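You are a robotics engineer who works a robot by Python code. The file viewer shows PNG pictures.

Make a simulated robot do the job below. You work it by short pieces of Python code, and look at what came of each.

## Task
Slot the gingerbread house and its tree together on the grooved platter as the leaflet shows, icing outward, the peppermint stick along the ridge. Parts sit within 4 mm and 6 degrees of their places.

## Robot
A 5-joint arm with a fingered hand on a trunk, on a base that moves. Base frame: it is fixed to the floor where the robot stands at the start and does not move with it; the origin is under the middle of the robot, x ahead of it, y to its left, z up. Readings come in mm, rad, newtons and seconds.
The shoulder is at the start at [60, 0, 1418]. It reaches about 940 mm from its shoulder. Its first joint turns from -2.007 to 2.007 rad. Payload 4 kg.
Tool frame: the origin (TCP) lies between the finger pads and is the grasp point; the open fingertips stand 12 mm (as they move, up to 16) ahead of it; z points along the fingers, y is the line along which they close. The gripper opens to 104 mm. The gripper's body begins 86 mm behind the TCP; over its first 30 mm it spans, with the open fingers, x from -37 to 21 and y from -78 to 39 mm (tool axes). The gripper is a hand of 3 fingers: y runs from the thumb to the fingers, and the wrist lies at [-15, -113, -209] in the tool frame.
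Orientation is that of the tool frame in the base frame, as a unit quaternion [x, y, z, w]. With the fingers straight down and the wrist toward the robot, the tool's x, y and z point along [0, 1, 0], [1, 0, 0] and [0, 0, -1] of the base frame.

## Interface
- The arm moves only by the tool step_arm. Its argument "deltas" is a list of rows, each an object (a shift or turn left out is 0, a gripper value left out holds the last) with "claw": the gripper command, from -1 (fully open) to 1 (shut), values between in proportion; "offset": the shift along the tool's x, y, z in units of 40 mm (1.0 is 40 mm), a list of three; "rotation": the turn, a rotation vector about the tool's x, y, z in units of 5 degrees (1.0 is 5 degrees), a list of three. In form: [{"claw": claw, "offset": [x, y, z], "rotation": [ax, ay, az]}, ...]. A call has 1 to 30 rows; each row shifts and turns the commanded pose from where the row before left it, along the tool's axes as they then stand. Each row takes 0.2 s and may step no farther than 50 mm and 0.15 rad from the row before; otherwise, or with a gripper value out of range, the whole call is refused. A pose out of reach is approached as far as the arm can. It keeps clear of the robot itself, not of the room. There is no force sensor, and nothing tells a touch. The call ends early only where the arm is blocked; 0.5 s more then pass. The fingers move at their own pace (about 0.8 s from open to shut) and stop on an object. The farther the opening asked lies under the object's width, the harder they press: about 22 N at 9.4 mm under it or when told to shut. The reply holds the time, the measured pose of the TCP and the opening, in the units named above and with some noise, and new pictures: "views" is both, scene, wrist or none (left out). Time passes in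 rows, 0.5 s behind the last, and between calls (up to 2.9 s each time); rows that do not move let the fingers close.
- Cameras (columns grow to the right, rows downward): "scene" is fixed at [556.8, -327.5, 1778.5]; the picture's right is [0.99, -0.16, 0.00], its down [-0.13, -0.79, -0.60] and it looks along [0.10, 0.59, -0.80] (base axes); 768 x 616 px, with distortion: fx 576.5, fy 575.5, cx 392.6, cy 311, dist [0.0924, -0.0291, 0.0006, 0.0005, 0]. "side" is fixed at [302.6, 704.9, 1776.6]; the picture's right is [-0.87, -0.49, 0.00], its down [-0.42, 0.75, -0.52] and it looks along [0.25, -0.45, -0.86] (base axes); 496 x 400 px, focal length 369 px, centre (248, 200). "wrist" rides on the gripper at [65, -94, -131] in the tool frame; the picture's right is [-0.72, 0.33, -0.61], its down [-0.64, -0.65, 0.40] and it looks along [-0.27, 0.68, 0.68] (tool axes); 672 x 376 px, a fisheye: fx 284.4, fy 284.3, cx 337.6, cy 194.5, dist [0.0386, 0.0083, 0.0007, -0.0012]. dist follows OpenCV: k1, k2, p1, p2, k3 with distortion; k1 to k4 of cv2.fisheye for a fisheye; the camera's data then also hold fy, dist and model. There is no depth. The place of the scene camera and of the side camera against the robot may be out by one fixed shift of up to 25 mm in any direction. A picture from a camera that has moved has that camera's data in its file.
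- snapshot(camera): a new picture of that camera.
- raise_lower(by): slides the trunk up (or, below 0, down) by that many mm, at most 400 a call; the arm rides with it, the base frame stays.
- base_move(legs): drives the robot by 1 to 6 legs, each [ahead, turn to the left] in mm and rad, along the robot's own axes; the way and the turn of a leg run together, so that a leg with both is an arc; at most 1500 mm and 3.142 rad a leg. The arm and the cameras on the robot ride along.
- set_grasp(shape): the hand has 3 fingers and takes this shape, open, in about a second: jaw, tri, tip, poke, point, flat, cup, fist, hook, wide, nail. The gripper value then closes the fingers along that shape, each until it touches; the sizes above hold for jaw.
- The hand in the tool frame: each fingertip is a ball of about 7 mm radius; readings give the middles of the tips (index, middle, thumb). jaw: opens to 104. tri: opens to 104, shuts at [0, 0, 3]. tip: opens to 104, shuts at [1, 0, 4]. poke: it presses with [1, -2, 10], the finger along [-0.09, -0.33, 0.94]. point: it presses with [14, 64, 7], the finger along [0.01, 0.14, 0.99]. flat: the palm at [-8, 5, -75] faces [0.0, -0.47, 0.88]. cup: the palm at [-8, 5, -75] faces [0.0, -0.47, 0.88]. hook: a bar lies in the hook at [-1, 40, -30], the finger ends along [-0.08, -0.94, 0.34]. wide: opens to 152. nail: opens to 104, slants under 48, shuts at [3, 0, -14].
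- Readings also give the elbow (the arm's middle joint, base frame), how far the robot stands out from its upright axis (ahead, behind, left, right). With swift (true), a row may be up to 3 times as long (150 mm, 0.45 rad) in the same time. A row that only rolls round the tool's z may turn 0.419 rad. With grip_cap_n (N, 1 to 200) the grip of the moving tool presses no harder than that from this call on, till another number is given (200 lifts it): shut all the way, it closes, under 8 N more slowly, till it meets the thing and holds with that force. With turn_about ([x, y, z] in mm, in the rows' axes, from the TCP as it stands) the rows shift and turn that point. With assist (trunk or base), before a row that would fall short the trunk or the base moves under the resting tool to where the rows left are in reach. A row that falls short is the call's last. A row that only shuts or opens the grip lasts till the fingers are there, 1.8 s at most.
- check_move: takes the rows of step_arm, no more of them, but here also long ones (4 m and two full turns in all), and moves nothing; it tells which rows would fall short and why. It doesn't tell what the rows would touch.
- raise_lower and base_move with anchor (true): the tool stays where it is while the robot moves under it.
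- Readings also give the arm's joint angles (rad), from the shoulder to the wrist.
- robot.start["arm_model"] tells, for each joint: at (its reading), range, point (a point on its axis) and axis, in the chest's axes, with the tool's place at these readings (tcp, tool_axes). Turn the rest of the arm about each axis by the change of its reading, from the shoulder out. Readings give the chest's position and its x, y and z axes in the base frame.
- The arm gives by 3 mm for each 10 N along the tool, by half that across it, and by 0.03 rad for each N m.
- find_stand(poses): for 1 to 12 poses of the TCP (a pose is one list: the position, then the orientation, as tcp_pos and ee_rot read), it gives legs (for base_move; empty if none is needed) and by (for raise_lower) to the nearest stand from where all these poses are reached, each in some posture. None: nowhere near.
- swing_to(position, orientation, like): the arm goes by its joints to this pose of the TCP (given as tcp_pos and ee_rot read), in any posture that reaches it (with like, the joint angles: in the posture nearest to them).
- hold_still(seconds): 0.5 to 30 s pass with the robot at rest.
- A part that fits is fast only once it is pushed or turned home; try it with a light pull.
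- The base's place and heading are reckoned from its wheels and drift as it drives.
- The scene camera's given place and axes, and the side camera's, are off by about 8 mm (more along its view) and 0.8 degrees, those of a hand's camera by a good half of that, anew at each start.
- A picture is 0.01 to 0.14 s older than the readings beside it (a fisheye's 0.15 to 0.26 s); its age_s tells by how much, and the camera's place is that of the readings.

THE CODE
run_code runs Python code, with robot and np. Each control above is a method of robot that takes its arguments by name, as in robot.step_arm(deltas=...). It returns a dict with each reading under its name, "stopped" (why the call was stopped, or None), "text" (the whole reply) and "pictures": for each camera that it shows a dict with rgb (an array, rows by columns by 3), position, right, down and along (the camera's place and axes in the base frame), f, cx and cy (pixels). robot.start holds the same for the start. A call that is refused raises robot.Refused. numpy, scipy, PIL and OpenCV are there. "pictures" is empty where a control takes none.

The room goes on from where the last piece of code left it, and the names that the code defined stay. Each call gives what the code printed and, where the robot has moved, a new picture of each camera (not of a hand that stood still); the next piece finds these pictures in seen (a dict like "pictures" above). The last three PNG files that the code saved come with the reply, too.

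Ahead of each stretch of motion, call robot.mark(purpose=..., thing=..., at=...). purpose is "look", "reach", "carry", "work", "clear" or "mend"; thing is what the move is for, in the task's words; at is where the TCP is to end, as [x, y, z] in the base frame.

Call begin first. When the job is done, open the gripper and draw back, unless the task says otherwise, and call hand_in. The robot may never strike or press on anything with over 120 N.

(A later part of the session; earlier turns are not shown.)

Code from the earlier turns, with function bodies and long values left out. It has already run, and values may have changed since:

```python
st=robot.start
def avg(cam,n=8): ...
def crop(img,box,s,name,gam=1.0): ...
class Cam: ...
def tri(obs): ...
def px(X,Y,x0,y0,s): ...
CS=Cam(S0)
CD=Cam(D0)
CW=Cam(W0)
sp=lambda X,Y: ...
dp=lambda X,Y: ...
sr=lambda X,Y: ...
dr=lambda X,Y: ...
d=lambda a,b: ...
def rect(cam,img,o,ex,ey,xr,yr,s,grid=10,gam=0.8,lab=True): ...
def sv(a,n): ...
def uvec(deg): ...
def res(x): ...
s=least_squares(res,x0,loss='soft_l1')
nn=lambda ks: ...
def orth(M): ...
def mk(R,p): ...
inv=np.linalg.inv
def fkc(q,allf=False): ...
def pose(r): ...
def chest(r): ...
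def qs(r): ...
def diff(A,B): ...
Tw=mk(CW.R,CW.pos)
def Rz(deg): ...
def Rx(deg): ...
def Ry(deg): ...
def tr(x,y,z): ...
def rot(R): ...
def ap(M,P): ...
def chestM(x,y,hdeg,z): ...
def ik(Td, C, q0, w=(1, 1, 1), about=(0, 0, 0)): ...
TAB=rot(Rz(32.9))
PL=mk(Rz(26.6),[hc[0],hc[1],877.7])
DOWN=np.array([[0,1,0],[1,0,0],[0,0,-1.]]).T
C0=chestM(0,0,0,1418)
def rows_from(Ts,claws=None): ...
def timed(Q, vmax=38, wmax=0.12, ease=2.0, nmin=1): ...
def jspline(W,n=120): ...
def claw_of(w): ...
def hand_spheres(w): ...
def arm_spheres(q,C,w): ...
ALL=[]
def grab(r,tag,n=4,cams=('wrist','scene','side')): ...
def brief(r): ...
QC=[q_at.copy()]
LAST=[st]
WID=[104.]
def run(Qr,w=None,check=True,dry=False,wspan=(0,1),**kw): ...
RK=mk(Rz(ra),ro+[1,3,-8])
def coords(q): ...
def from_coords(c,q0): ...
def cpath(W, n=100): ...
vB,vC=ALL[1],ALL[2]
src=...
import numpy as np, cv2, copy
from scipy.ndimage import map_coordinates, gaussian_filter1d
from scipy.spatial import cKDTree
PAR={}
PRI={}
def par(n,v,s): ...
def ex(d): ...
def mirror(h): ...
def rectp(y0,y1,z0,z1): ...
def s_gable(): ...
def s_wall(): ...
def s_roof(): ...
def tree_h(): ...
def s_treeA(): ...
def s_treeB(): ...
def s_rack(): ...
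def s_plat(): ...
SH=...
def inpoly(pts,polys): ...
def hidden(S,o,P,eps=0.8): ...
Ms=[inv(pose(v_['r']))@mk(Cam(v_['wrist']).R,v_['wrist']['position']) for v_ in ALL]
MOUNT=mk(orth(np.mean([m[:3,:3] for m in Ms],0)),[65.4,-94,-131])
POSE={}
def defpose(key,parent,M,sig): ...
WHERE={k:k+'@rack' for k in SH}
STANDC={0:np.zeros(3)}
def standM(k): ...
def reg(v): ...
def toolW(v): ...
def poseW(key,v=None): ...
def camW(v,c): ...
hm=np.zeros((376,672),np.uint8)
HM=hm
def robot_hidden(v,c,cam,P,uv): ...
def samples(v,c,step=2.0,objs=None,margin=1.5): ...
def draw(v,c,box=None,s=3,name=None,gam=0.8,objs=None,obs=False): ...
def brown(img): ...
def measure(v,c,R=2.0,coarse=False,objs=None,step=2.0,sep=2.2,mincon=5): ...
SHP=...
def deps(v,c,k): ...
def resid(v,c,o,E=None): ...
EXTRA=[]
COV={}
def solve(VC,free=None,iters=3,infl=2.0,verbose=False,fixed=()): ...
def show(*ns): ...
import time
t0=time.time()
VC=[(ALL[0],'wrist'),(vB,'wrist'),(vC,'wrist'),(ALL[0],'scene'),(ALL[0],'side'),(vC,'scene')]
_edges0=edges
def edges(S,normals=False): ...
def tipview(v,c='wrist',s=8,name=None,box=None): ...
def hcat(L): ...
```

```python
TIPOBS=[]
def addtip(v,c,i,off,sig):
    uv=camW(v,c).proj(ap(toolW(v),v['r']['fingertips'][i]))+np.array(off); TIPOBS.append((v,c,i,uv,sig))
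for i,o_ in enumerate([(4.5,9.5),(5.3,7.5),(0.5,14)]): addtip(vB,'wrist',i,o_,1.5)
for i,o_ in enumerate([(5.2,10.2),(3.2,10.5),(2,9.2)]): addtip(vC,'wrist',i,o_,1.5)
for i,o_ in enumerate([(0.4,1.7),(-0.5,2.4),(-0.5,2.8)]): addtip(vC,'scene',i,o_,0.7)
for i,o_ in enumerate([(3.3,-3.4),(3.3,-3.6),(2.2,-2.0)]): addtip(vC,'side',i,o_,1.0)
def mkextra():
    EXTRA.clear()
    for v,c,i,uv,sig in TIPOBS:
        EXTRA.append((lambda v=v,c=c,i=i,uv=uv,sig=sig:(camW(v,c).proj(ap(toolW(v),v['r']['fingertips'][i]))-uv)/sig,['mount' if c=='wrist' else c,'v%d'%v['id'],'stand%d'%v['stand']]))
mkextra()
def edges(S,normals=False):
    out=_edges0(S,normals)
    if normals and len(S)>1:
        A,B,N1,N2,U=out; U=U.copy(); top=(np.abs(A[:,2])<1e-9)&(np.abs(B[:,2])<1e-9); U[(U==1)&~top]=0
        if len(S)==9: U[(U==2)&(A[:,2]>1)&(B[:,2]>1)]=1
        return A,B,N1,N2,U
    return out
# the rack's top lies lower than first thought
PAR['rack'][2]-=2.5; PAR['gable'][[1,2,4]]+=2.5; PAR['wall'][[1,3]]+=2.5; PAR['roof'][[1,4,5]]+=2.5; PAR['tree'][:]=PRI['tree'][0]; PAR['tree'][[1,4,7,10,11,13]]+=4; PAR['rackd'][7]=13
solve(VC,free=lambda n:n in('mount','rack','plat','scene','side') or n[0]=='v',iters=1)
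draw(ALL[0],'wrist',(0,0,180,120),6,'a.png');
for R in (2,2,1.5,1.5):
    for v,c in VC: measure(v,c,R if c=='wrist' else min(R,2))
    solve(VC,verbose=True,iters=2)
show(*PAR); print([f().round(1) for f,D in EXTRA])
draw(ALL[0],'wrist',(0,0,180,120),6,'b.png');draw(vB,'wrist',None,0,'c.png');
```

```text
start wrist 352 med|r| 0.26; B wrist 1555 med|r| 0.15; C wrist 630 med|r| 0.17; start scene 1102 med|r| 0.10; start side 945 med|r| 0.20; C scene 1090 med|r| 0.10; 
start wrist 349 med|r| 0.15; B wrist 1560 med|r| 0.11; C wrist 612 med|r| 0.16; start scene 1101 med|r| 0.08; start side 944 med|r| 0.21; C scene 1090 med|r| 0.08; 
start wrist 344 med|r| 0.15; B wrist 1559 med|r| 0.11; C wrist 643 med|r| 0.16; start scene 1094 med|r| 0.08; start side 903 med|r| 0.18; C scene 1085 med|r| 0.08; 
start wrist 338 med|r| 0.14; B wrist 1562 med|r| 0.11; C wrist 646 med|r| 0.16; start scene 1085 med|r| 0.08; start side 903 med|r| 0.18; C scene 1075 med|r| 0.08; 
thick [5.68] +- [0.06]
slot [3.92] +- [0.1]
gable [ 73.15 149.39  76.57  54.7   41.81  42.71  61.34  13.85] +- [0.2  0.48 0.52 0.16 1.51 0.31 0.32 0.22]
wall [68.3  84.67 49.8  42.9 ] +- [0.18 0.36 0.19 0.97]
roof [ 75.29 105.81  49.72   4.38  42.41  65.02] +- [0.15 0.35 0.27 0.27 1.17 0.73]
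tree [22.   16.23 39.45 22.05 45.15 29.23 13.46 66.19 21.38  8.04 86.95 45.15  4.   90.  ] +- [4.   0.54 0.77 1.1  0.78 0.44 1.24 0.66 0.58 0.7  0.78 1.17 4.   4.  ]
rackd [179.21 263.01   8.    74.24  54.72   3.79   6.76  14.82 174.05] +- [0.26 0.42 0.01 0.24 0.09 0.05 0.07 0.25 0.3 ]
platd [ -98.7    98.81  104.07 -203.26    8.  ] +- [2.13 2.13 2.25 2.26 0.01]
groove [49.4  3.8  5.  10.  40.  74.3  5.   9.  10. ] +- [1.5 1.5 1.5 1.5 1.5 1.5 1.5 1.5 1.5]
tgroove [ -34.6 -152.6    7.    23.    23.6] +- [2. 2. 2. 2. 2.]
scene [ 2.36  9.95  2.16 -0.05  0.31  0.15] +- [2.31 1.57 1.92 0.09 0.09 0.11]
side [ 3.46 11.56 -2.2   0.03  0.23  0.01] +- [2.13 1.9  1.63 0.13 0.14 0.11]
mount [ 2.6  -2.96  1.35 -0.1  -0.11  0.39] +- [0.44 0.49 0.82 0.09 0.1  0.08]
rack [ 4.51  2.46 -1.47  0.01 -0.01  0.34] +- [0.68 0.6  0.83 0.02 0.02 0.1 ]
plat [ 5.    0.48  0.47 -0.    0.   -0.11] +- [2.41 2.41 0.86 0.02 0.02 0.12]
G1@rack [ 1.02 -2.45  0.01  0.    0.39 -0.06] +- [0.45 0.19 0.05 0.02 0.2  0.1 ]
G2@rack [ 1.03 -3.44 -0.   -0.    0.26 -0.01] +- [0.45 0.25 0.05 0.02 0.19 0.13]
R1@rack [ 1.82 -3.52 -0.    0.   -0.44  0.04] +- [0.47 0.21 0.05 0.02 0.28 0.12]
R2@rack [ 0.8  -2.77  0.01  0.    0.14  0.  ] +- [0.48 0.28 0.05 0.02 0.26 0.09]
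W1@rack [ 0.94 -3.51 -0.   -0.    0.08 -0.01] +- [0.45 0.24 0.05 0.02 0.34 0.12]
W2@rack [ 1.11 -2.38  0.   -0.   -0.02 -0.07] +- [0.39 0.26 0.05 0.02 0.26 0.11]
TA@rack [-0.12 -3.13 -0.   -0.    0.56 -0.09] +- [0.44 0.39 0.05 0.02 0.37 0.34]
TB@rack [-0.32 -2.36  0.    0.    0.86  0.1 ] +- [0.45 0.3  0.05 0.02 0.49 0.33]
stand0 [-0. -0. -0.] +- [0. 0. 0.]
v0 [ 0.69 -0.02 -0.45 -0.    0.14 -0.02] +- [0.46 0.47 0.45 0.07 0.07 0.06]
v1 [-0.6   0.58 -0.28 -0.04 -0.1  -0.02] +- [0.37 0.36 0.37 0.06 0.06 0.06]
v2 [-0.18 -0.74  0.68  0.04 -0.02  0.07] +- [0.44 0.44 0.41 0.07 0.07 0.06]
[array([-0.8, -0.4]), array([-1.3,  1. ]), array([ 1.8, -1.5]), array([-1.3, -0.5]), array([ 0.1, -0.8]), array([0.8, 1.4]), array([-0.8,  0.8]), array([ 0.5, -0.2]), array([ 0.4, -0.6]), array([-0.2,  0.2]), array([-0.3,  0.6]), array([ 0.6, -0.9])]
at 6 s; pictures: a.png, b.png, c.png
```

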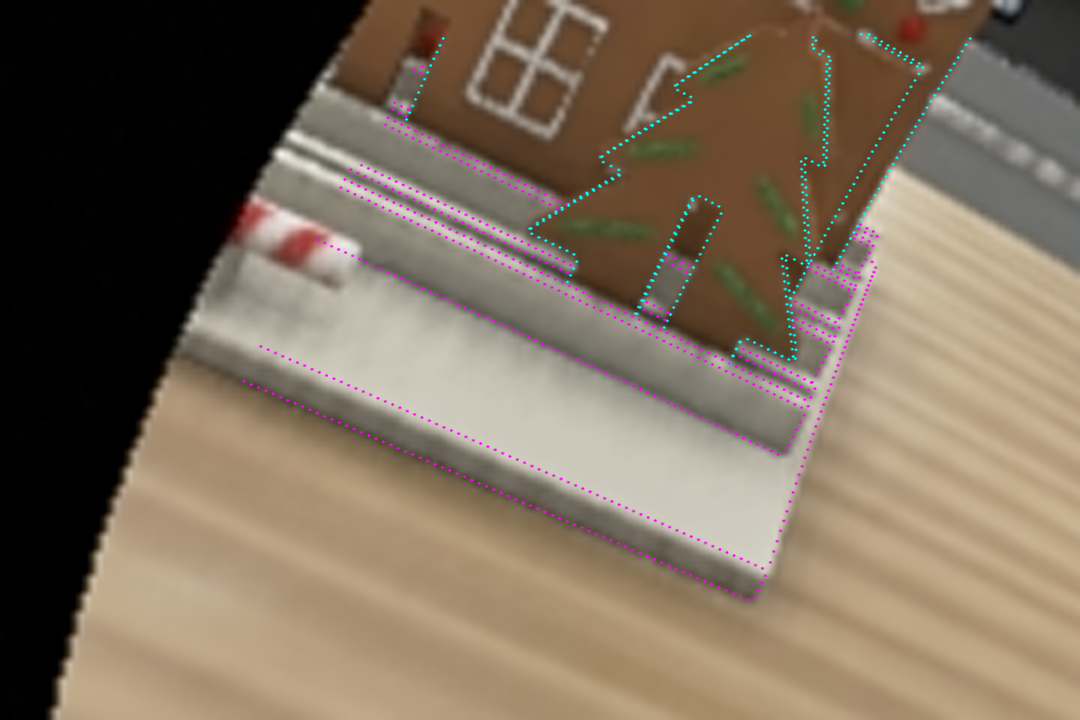

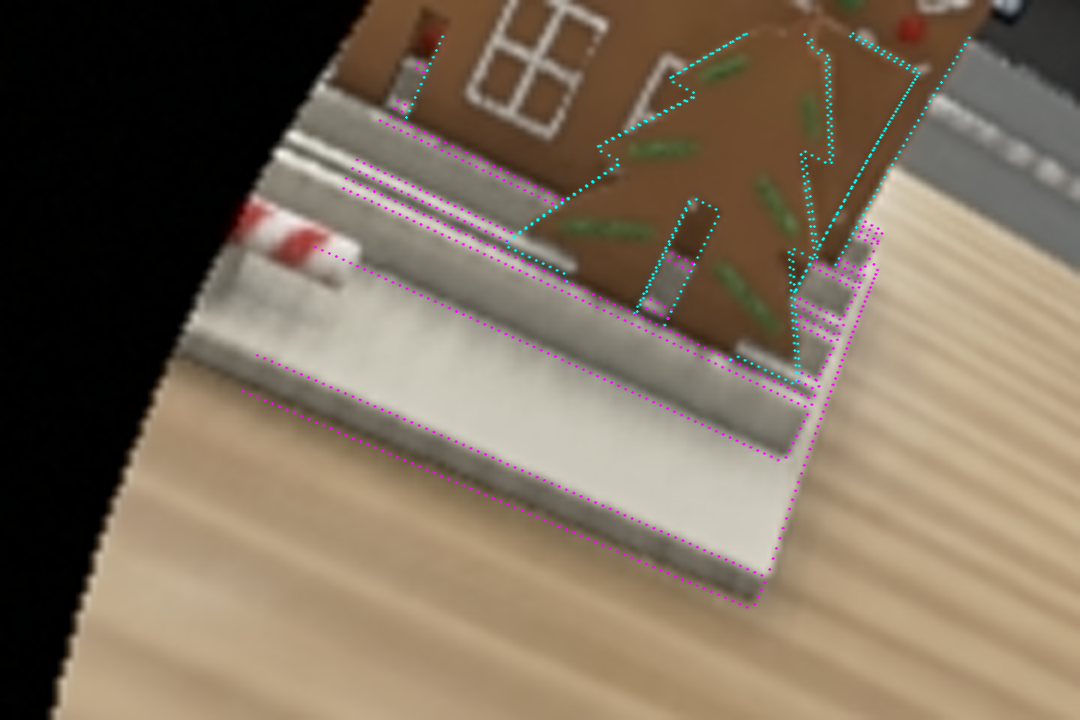

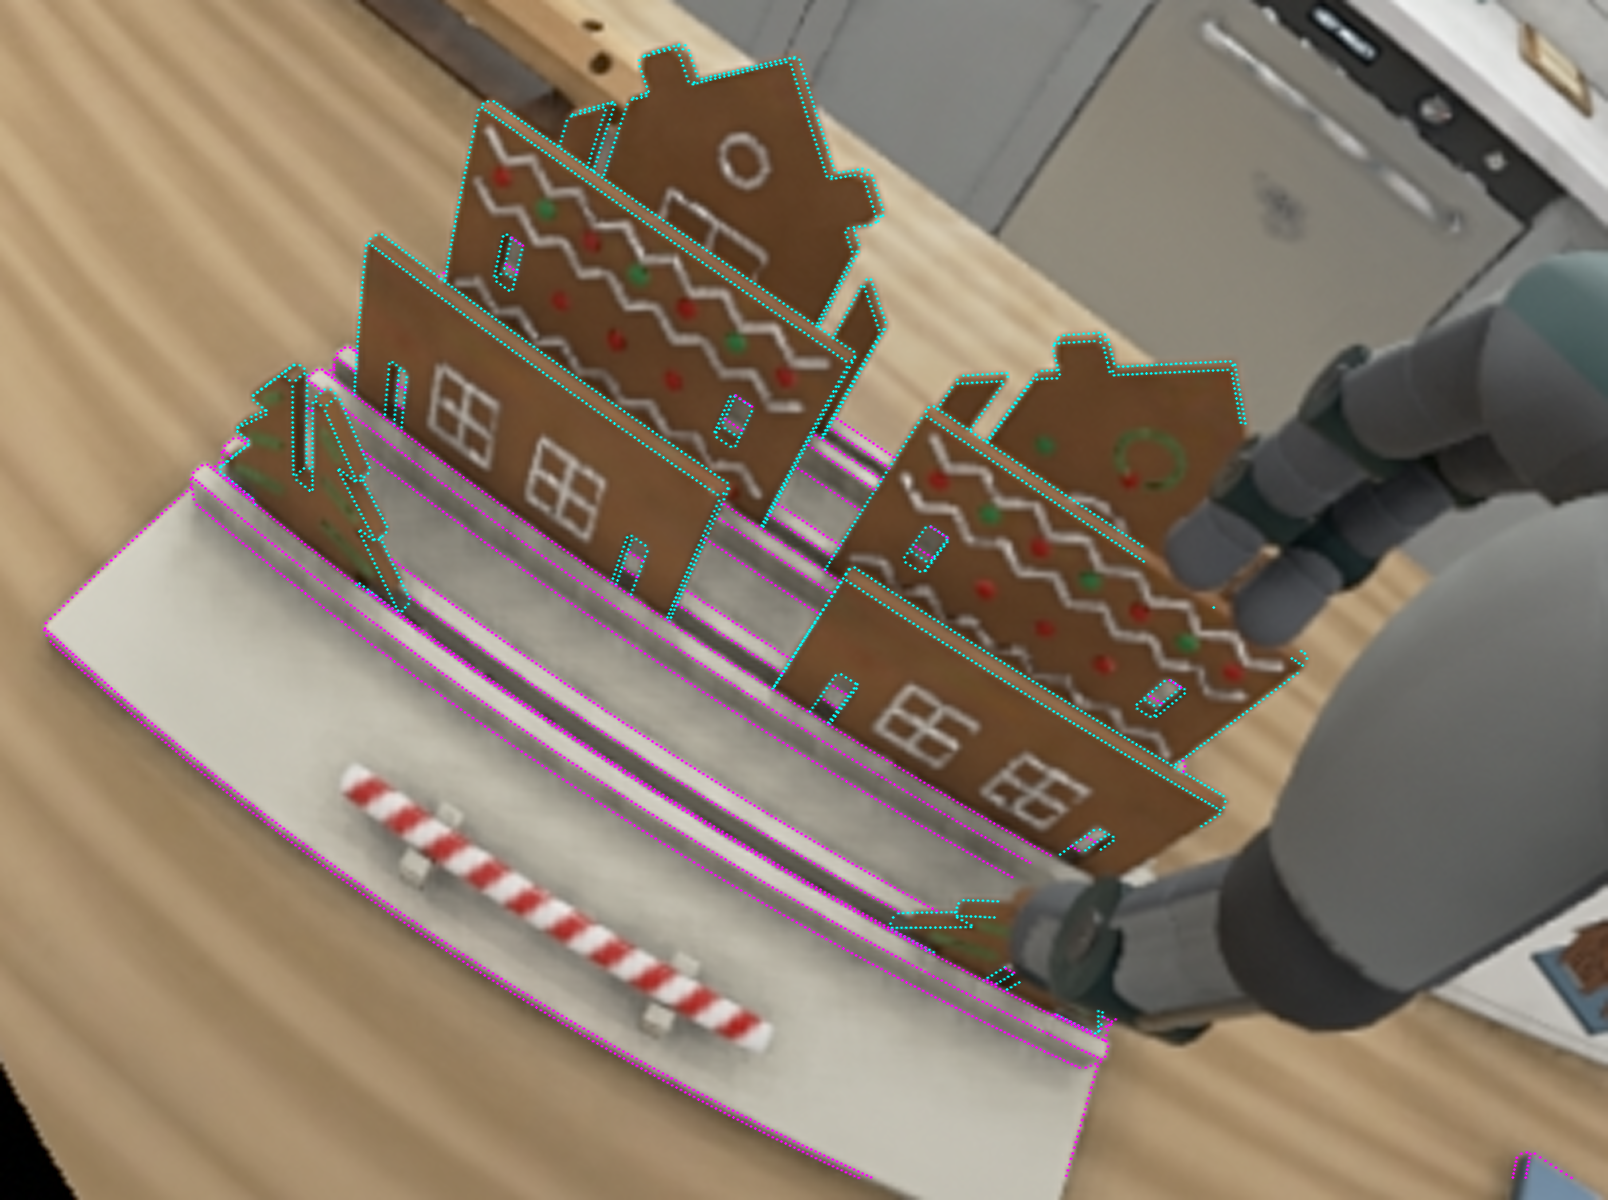

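```python
PAR['tree'][:]=[22,20.5,36.3,21.5,43,29,14,65.5,21.3,8,87,45,4,95]; PRI['tree']=(PAR['tree'].copy(),np.full(14,0.5))
print('cmd vs seen',diff(C0@fkc(QC[0]),toolW(vC)),'reading vs seen',diff(pose(vC['r']),toolW(vC)),'joints vs seen',diff(C0@fkc(qs(vC['r'])),toolW(vC)))
print('tool in G1',inv(poseW('G1@rack'))@toolW(vC))
r=robot.raise_lower(by=-80); LAST[0]=r; brief(r)
def look(tag,r=None,n=4):
    v=grab(r or LAST[0],tag,n); reg(v); return v
def local(v,free=(),cams=('wrist',),Rs=(5,3),fine=(2,1.5),objs=None,others=()):
    F=set(free)|{'v%d'%v['id']}; vc=[(v,c) for c in cams]; oc=list(others)
    for R in Rs:
        for c in cams: measure(v,c,R if c=='wrist' else max(2,R/2),coarse=True,objs=objs)
        solve(vc+oc,free=lambda n:n in F,iters=2)
    for R in fine:
        for c in cams: measure(v,c,R,objs=objs)
        solve(vc+oc,free=lambda n:n in F,iters=2,verbose=(R==fine[-1]))
    show(*sorted(F))
vD=look('D'); local(vD)
VC.append((vD,'wrist')); solve(VC,verbose=True,iters=2); show('mount','rack','gable','G1@rack')
print('tool in G1',inv(poseW('G1@rack'))@toolW(vD))
print('cmd vs seen',diff(chestM(0,0,0,1338)@fkc(QC[0]),toolW(vD)),'reading vs seen',diff(pose(vD['r']),toolW(vD)))
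tipview(vD,name='a.png',box=(150,180,420,376),s=6);
```

```text
cmd vs seen [-1.048 -0.046  0.294 -0.13  -0.017  0.069] reading vs seen [-2.349 -0.859 -0.188  0.041  0.047 -0.106] joints vs seen [ 0.279 -0.753 -0.858 -0.106  0.04  -0.115]
tool in G1 [[  0.002   1.      0.006  -8.069]
 [  0.979  -0.004   0.203  -1.746]
 [  0.203   0.006  -0.979 267.668]
 [  0.      0.      0.      1.   ]]
t 7.3 stopped None tcp [530.7, 644.3, 1056.7] w 36.6 tips [[5.6, 24.9, 4.4], [-11.0, 25.4, 3.7], [-1.1, -26.5, 3.6]] q [-0.908  1.335  0.698  0.436  0.333] base [-0.3, -1.8, 0.001] chest [-0.6, 0.4, 1340.5]
D wrist 835 med|r| 0.18; 
v3 [ 1.33 -1.57  0.77  0.07  0.09  0.05] +- [0.14 0.1  0.16 0.04 0.05 0.03]
start wrist 338 med|r| 0.15; B wrist 1562 med|r| 0.11; C wrist 646 med|r| 0.15; start scene 1085 med|r| 0.08; start side 903 med|r| 0.19; C scene 1075 med|r| 0.07; D wrist 835 med|r| 0.15; 
mount [ 2.27 -3.13  1.21 -0.16  0.01  0.48] +- [0.42 0.46 0.8  0.08 0.09 0.07]
rack [ 5.16  2.11 -1.15  0.01 -0.01  0.19] +- [0.63 0.56 0.8  0.02 0.02 0.09]
gable [ 73.2  149.58  76.62  54.7   40.49  42.77  61.45  13.79] +- [0.16 0.41 0.44 0.13 0.88 0.24 0.28 0.17]
G1@rack [ 1.11 -2.34  0.    0.    0.22 -0.04] +- [0.39 0.17 0.05 0.02 0.16 0.08]
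tool in G1 [[ -0.      1.      0.004  -6.645]
 [  0.979  -0.      0.203  -0.873]
 [  0.203   0.004  -0.979 188.772]
 [  0.      0.      0.      1.   ]]
cmd vs seen [-0.061  0.77   1.69  -0.046 -0.075  0.126] reading vs seen [ 0.838 -0.044  0.208  0.125 -0.011 -0.05 ]
at 7 s; pictures: scene, wrist, side, a.png
```

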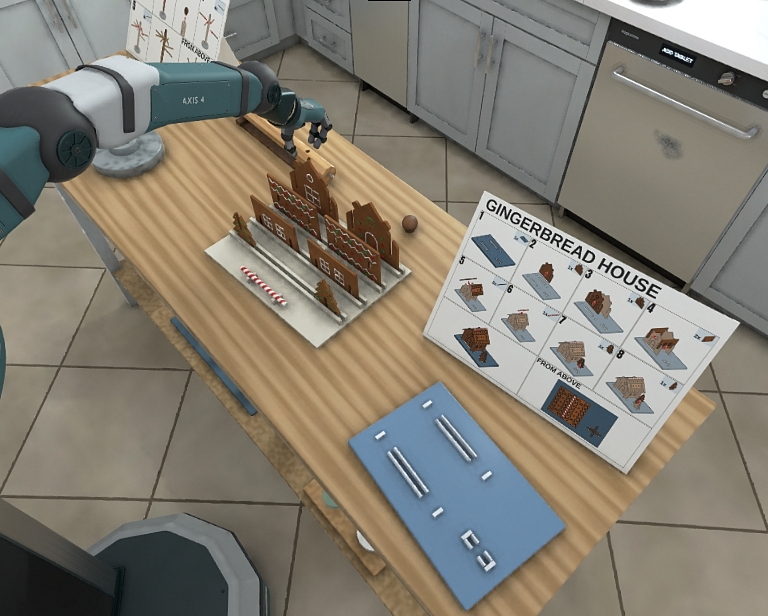

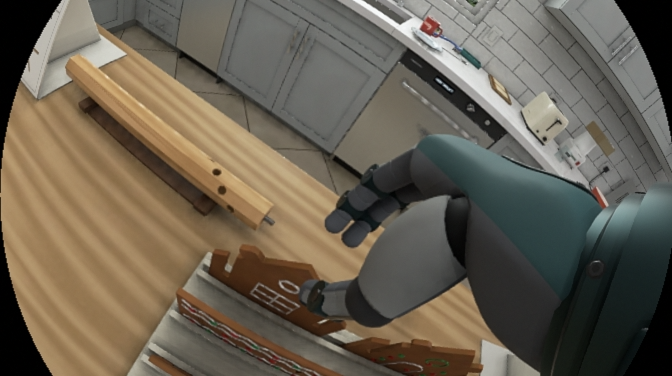

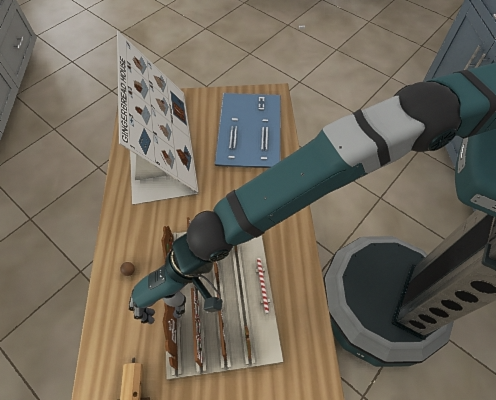

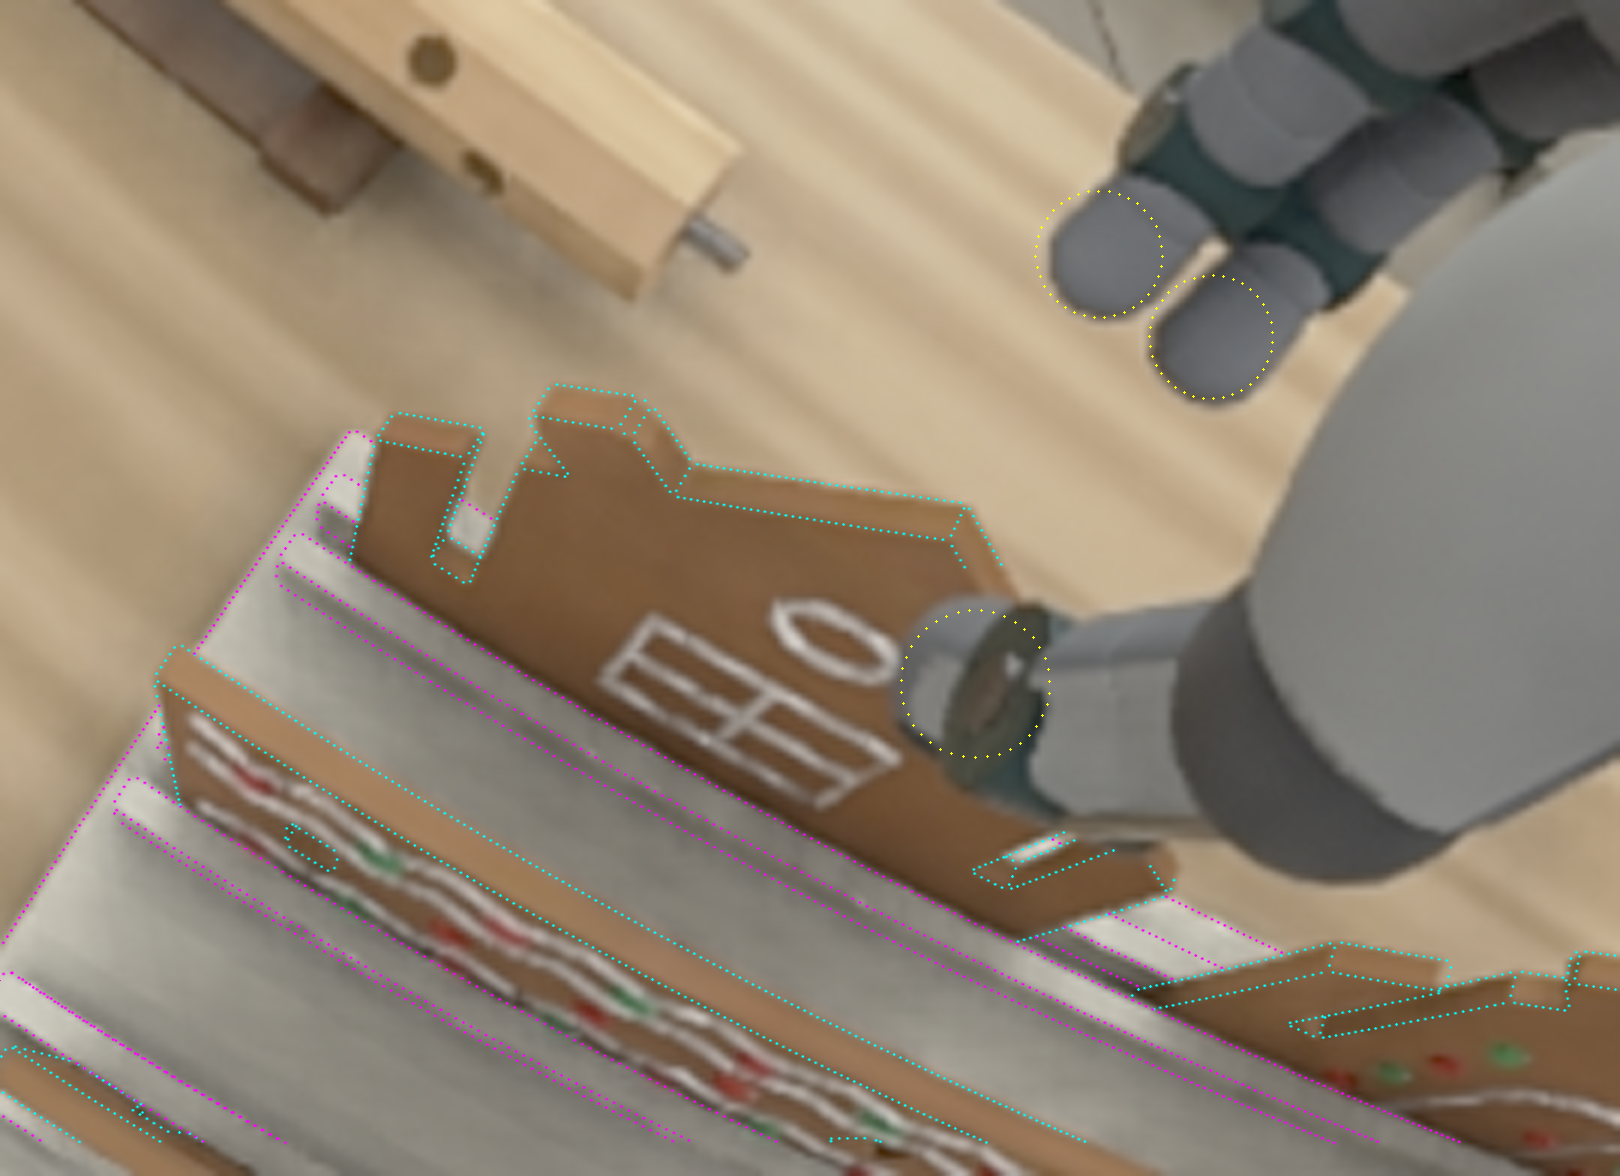

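```python
for n in PAR:
    if n[0]=='v': PRI[n][1][:3]=0.8
_reg0=reg
def reg(v):
    _reg0(v); v['qc']=QC[0].copy(); PRI['v%d'%v['id']][1][:3]=0.8
vD['qc']=QC[0].copy()
def ceff(v): return toolW(v)@inv(fkc(v['qc']))
def close(cap=14):
    r=robot.step_arm(deltas=[{'claw':1.0}],grip_cap_n=cap); LAST[0]=r; WID[0]=0; brief(r); return r
Ce=ceff(vD); G=poseW('G1@rack')
qg,e=ik(G@mk(DOWN@Ry(12),[0.5,0.5,130]),Ce,QC[0],w=(1,0.001,1)); print(qg,e)
qm,e=ik(G@mk(DOWN@Ry(12),[0.5,0.5,160]),Ce,QC[0],w=(1,0.001,1))
r=run(timed(cpath([QC[0],qm,qg]),vmax=16,ease=1.5),w=24)
vE0=look('G1 open'); local(vE0,Rs=(3,)); print('tool in G1',(inv(poseW('G1@rack'))@toolW(vE0))[:3])
tipview(vE0,name='a.png',box=(150,160,420,376),s=6);
```

```text
[-0.906  1.566  0.404  0.503  0.334] [-0.     0.    -0.    -0.    -0.376  0.   ]
6 rows; check: None
t 9.0 stopped None tcp [535.2, 650.0, 996.3] w 23.1 tips [[6.9, 16.3, 4.1], [-11.0, 20.3, 4.6], [0.5, -14.8, 2.3]] q [-0.908  1.562  0.417  0.49   0.332] base [-0.3, -1.8, 0.001] chest [-0.4, 0.6, 1340.5]
{"joints allow a turn about the tool's z of": [0.0, 0.0]}
 q err (deg) [-0.135 -0.258  0.758 -0.721 -0.088]
G1 open wrist 927 med|r| 0.15; 
v4 [ 0.01 -0.45  0.34  0.03 -0.04 -0.03] +- [0.07 0.06 0.12 0.03 0.04 0.02]
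tool in G1 [[ -0.      1.      0.004  -0.416]
 [  0.98   -0.      0.201   0.98 ]
 [  0.201   0.004  -0.98  129.486]]
at 9 s; pictures: scene, wrist, side, a.png
```

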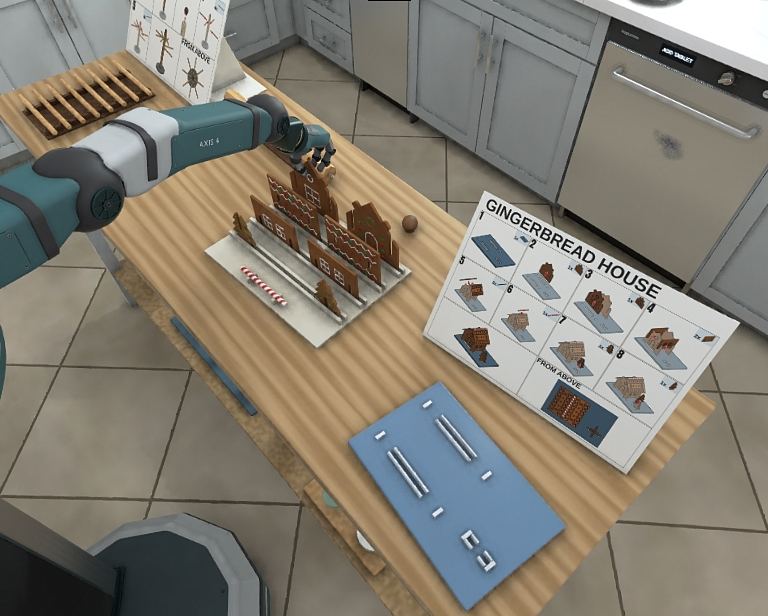

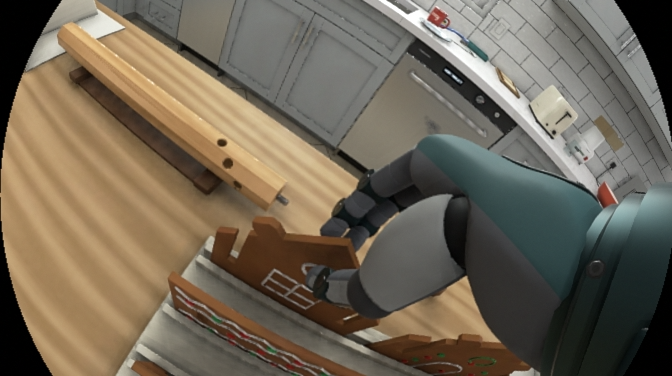

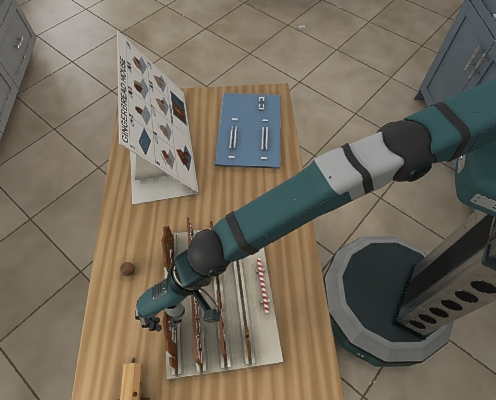

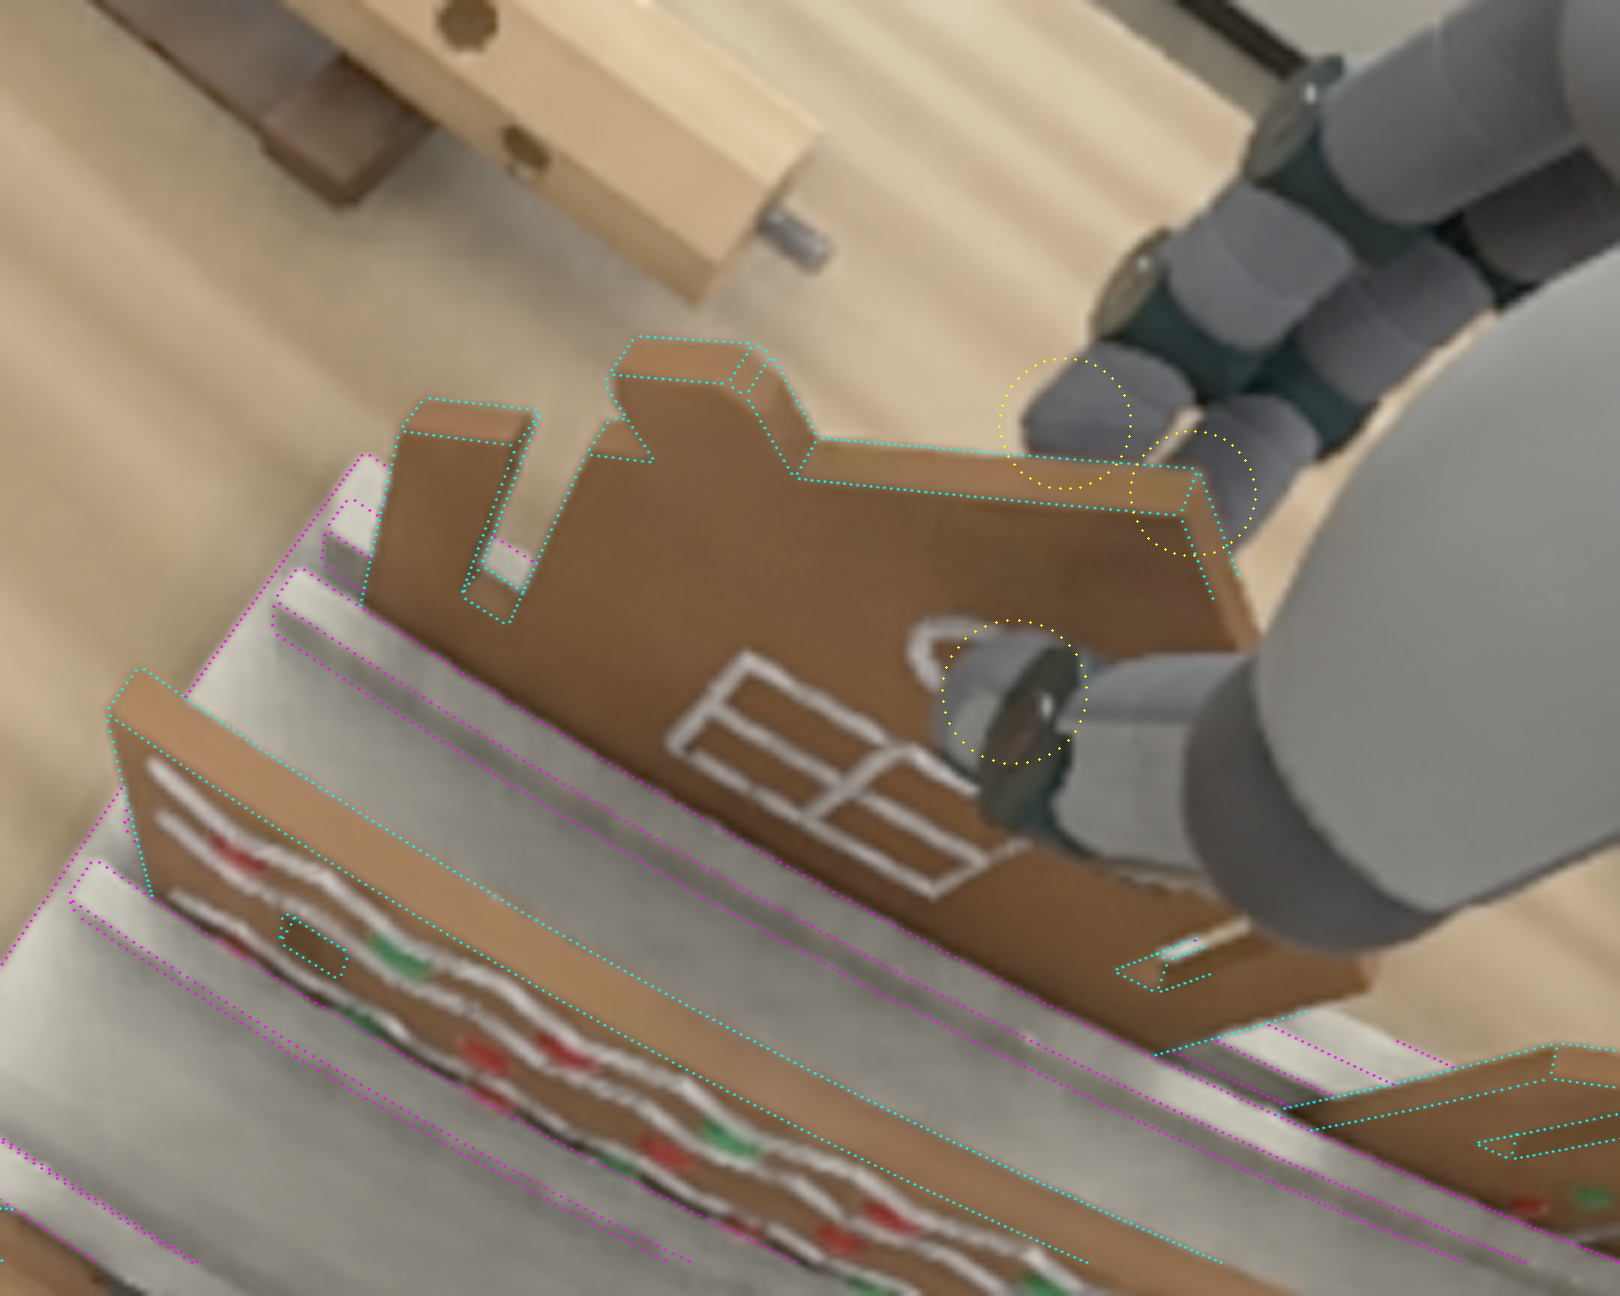

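```python
VC.append((vE0,'wrist'))
r=close(14)
NK=[0]
def newpose(k,parent,M=None,sig=(3,3,3,3,3,3),v=None):
    M=poseW(WHERE[k],v) if M is None else M
    NK[0]+=1; key='%s@%s%d'%(k,parent,NK[0]); defpose(key,parent,inv(poseW(parent,v))@M,sig); WHERE[k]=key
    if v is not None: v['where'][k]=key
    return key
vE=look('G1 shut'); key=newpose('G1','rack',v=vE); local(vE,free=[key],Rs=(4,))
print('tool in G1',(inv(poseW(key))@toolW(vE))[:3])
tipview(vE,name='a.png',box=(150,160,420,376),s=6);
```

```text
t 10.3 stopped None tcp [535.2, 650.0, 996.4] w 2.0 tips [[5.8, 5.7, 4.4], [-11.7, 7.3, 4.0], [-0.3, -11.5, 3.6]] q [-0.908  1.56   0.419  0.489  0.332] base [-0.3, -1.8, 0.001] chest [-0.5, 0.5, 1340.5]
{"joints allow a turn about the tool's z of": [0.0, 0.0]}
G1 shut wrist 905 med|r| 0.14; 
G1@rack1 [ 0.15  0.24  0.23  0.07 -1.32  0.14] +- [0.23 0.21 0.61 0.13 0.18 0.13]
v5 [ 0.16 -0.19  0.17 -0.04 -0.01 -0.04] +- [0.11 0.06 0.19 0.03 0.05 0.02]
tool in G1 [[  0.006   1.     -0.017   2.531]
 [  0.98   -0.003   0.2     0.987]
 [  0.2    -0.018  -0.98  129.426]]
at 10 s; pictures: scene, wrist, side, a.png
```

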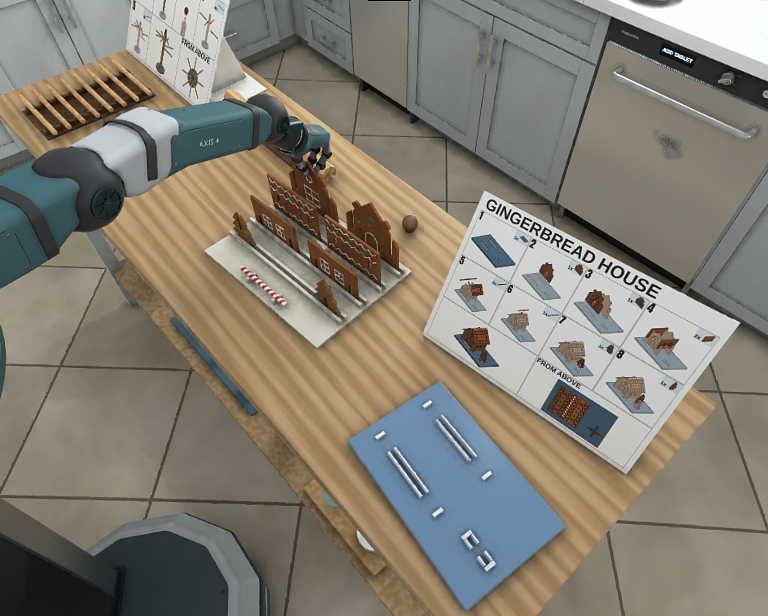

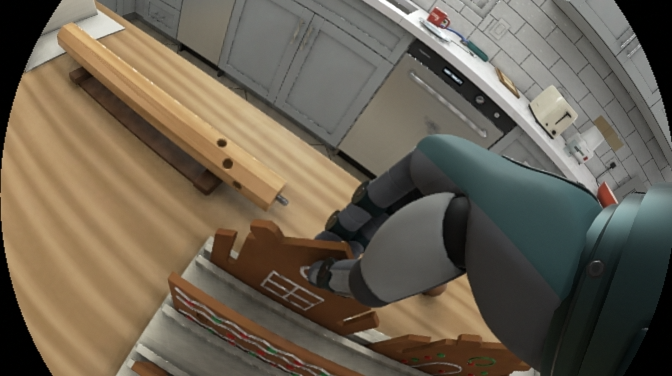

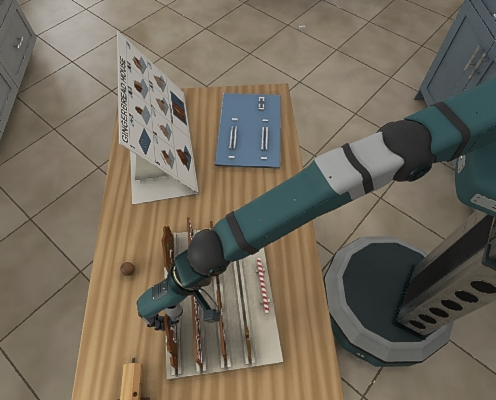

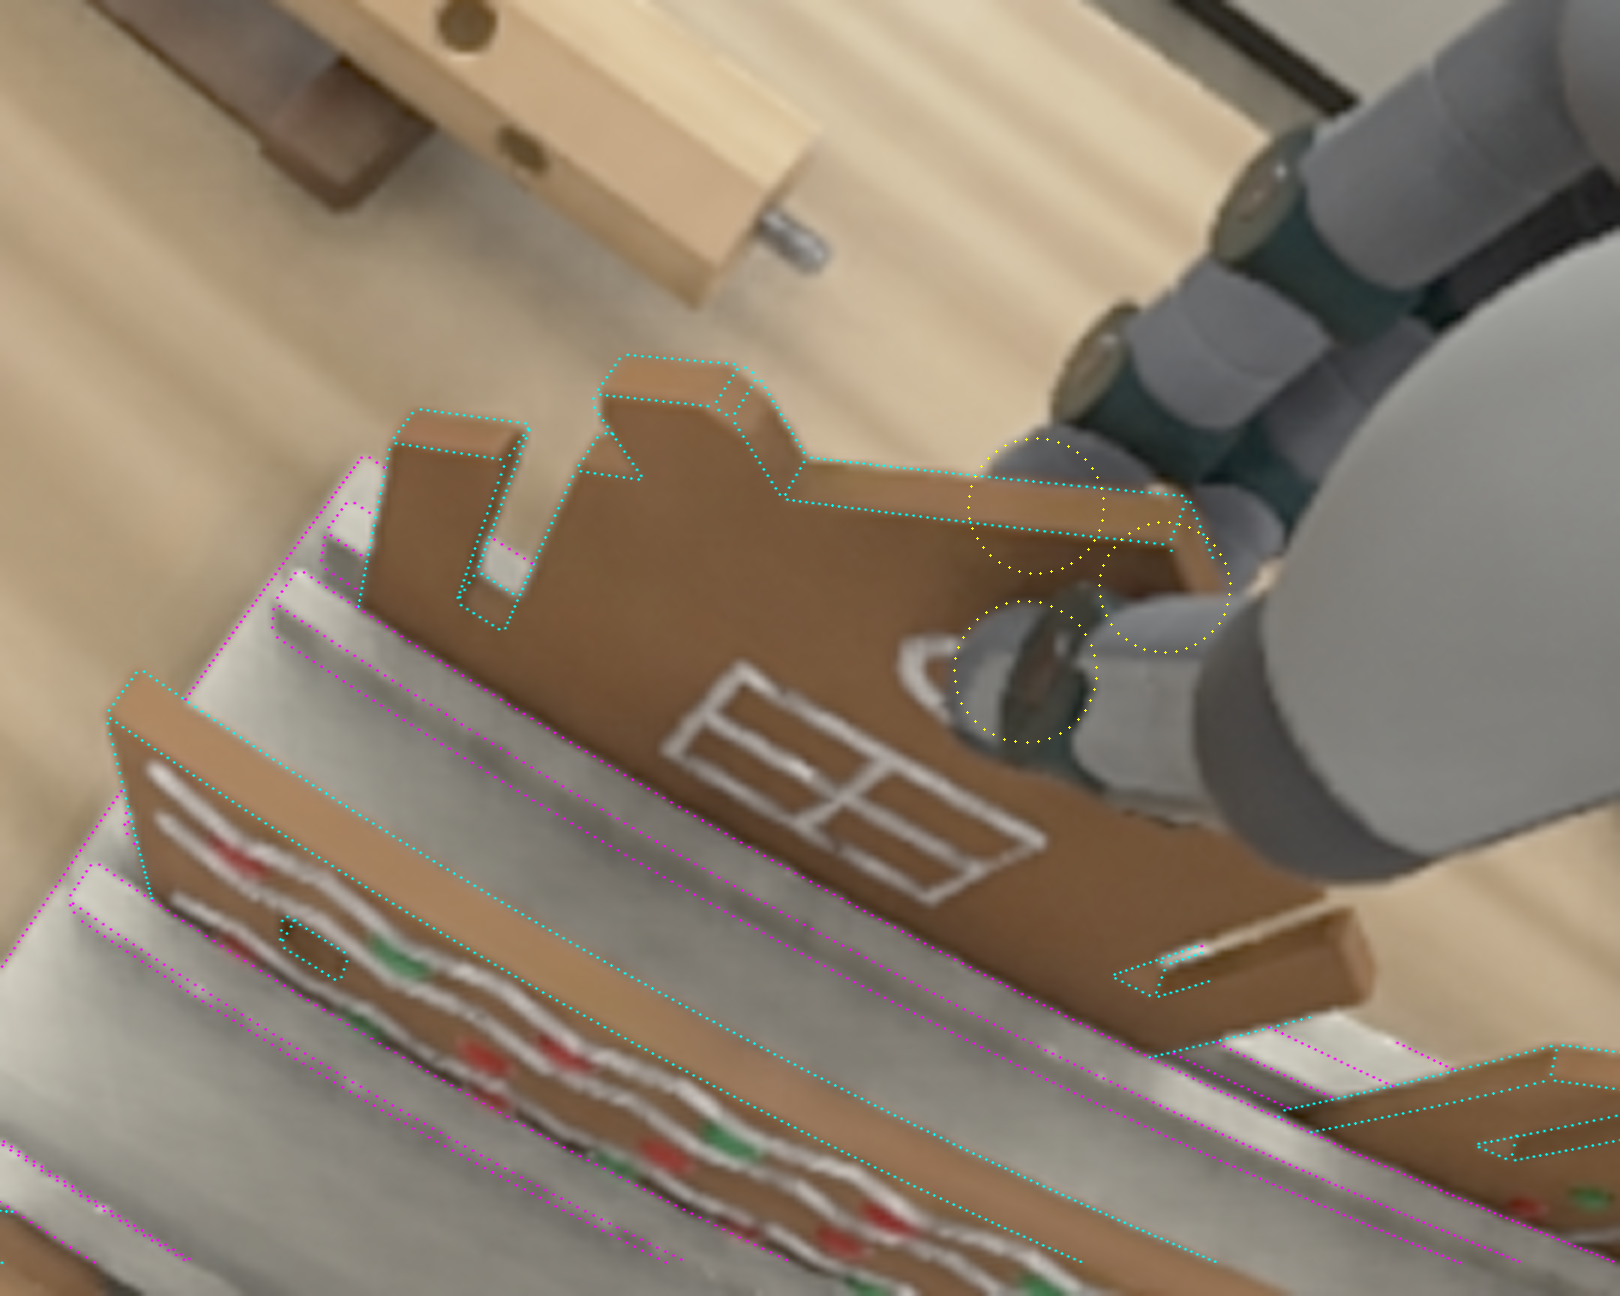

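```python
def hmask(w):
    t=np.clip(w/36.,0,1); L=lambda a,b:list(np.array(a)*(1-t)+np.array(b)*t)
    m=np.zeros((376,672),np.uint8)
    cv2.fillPoly(m,[np.int32([[410,143],[428,131],[470,140],[530,158],[590,186],[605,203],[640,180],[672,178],[672,376],[536,376],[490,335],[466,272],L([440,287],[432,310]),L([402,302],[400,323]),L([372,311],[380,332]),L([352,302],[352,322]),L([345,285],[342,300]),L([352,255],[352,262]),[372,222],[400,200]])],1)
    return m
_rh=robot_hidden
def robot_hidden(v,c,cam,P,uv):
    global HM
    HM=hmask(v['r']['grip_width']); return _rh(v,c,cam,P,uv)
cs,cd=camW(vE,'scene'),camW(vE,'side'); zt=poseW('plat')[2,3]-8; print('table z',zt,poseW('rack')[2,3])
tx,ty=TAB[:3,0],TAB[:3,1]
sv(np.vstack([rect(cs,vE['scene']['rgb'],[0,0,zt],-ty,tx,(-1300,800),(300,1100),0.8,50),rect(cd,ALL[0]['side']['rgb'],[0,0,zt],-ty,tx,(-1300,800),(300,1100),0.8,50)]),'a.png')
sv(np.vstack([rect(cs,vE['scene']['rgb'],[0,0,0],-ty,tx,(-2400,1800),(-900,900),0.4,100),rect(cd,vE['side']['rgb'],[0,0,0],-ty,tx,(-2400,1800),(-900,900),0.4,100)]),'b.png')
cw0=camW(ALL[0],'wrist')
for nm,a,b in (('plate',(372,540),(129,345)),('green',(333,497),(75,344))):
    P,e=tri([(cs,np.array(a,float)),(cw0,np.array(b,float))]); print(nm,ap(inv(TAB),P),e)
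crop(vE['scene']['rgb'],(0,120,420,616),2.6,'c.png',0.8)
```

```text
table z 862.5297673280708 868.0669273680809
plate [ 542.473 -210.835  228.474] [array([ 1.19 , -4.242]), array([1.819, 3.454])]
green [529.874 -63.4   237.158] [array([ 0.434, -1.796]), array([0.883, 1.696])]
at 10 s; pictures: a.png, b.png, c.png
```

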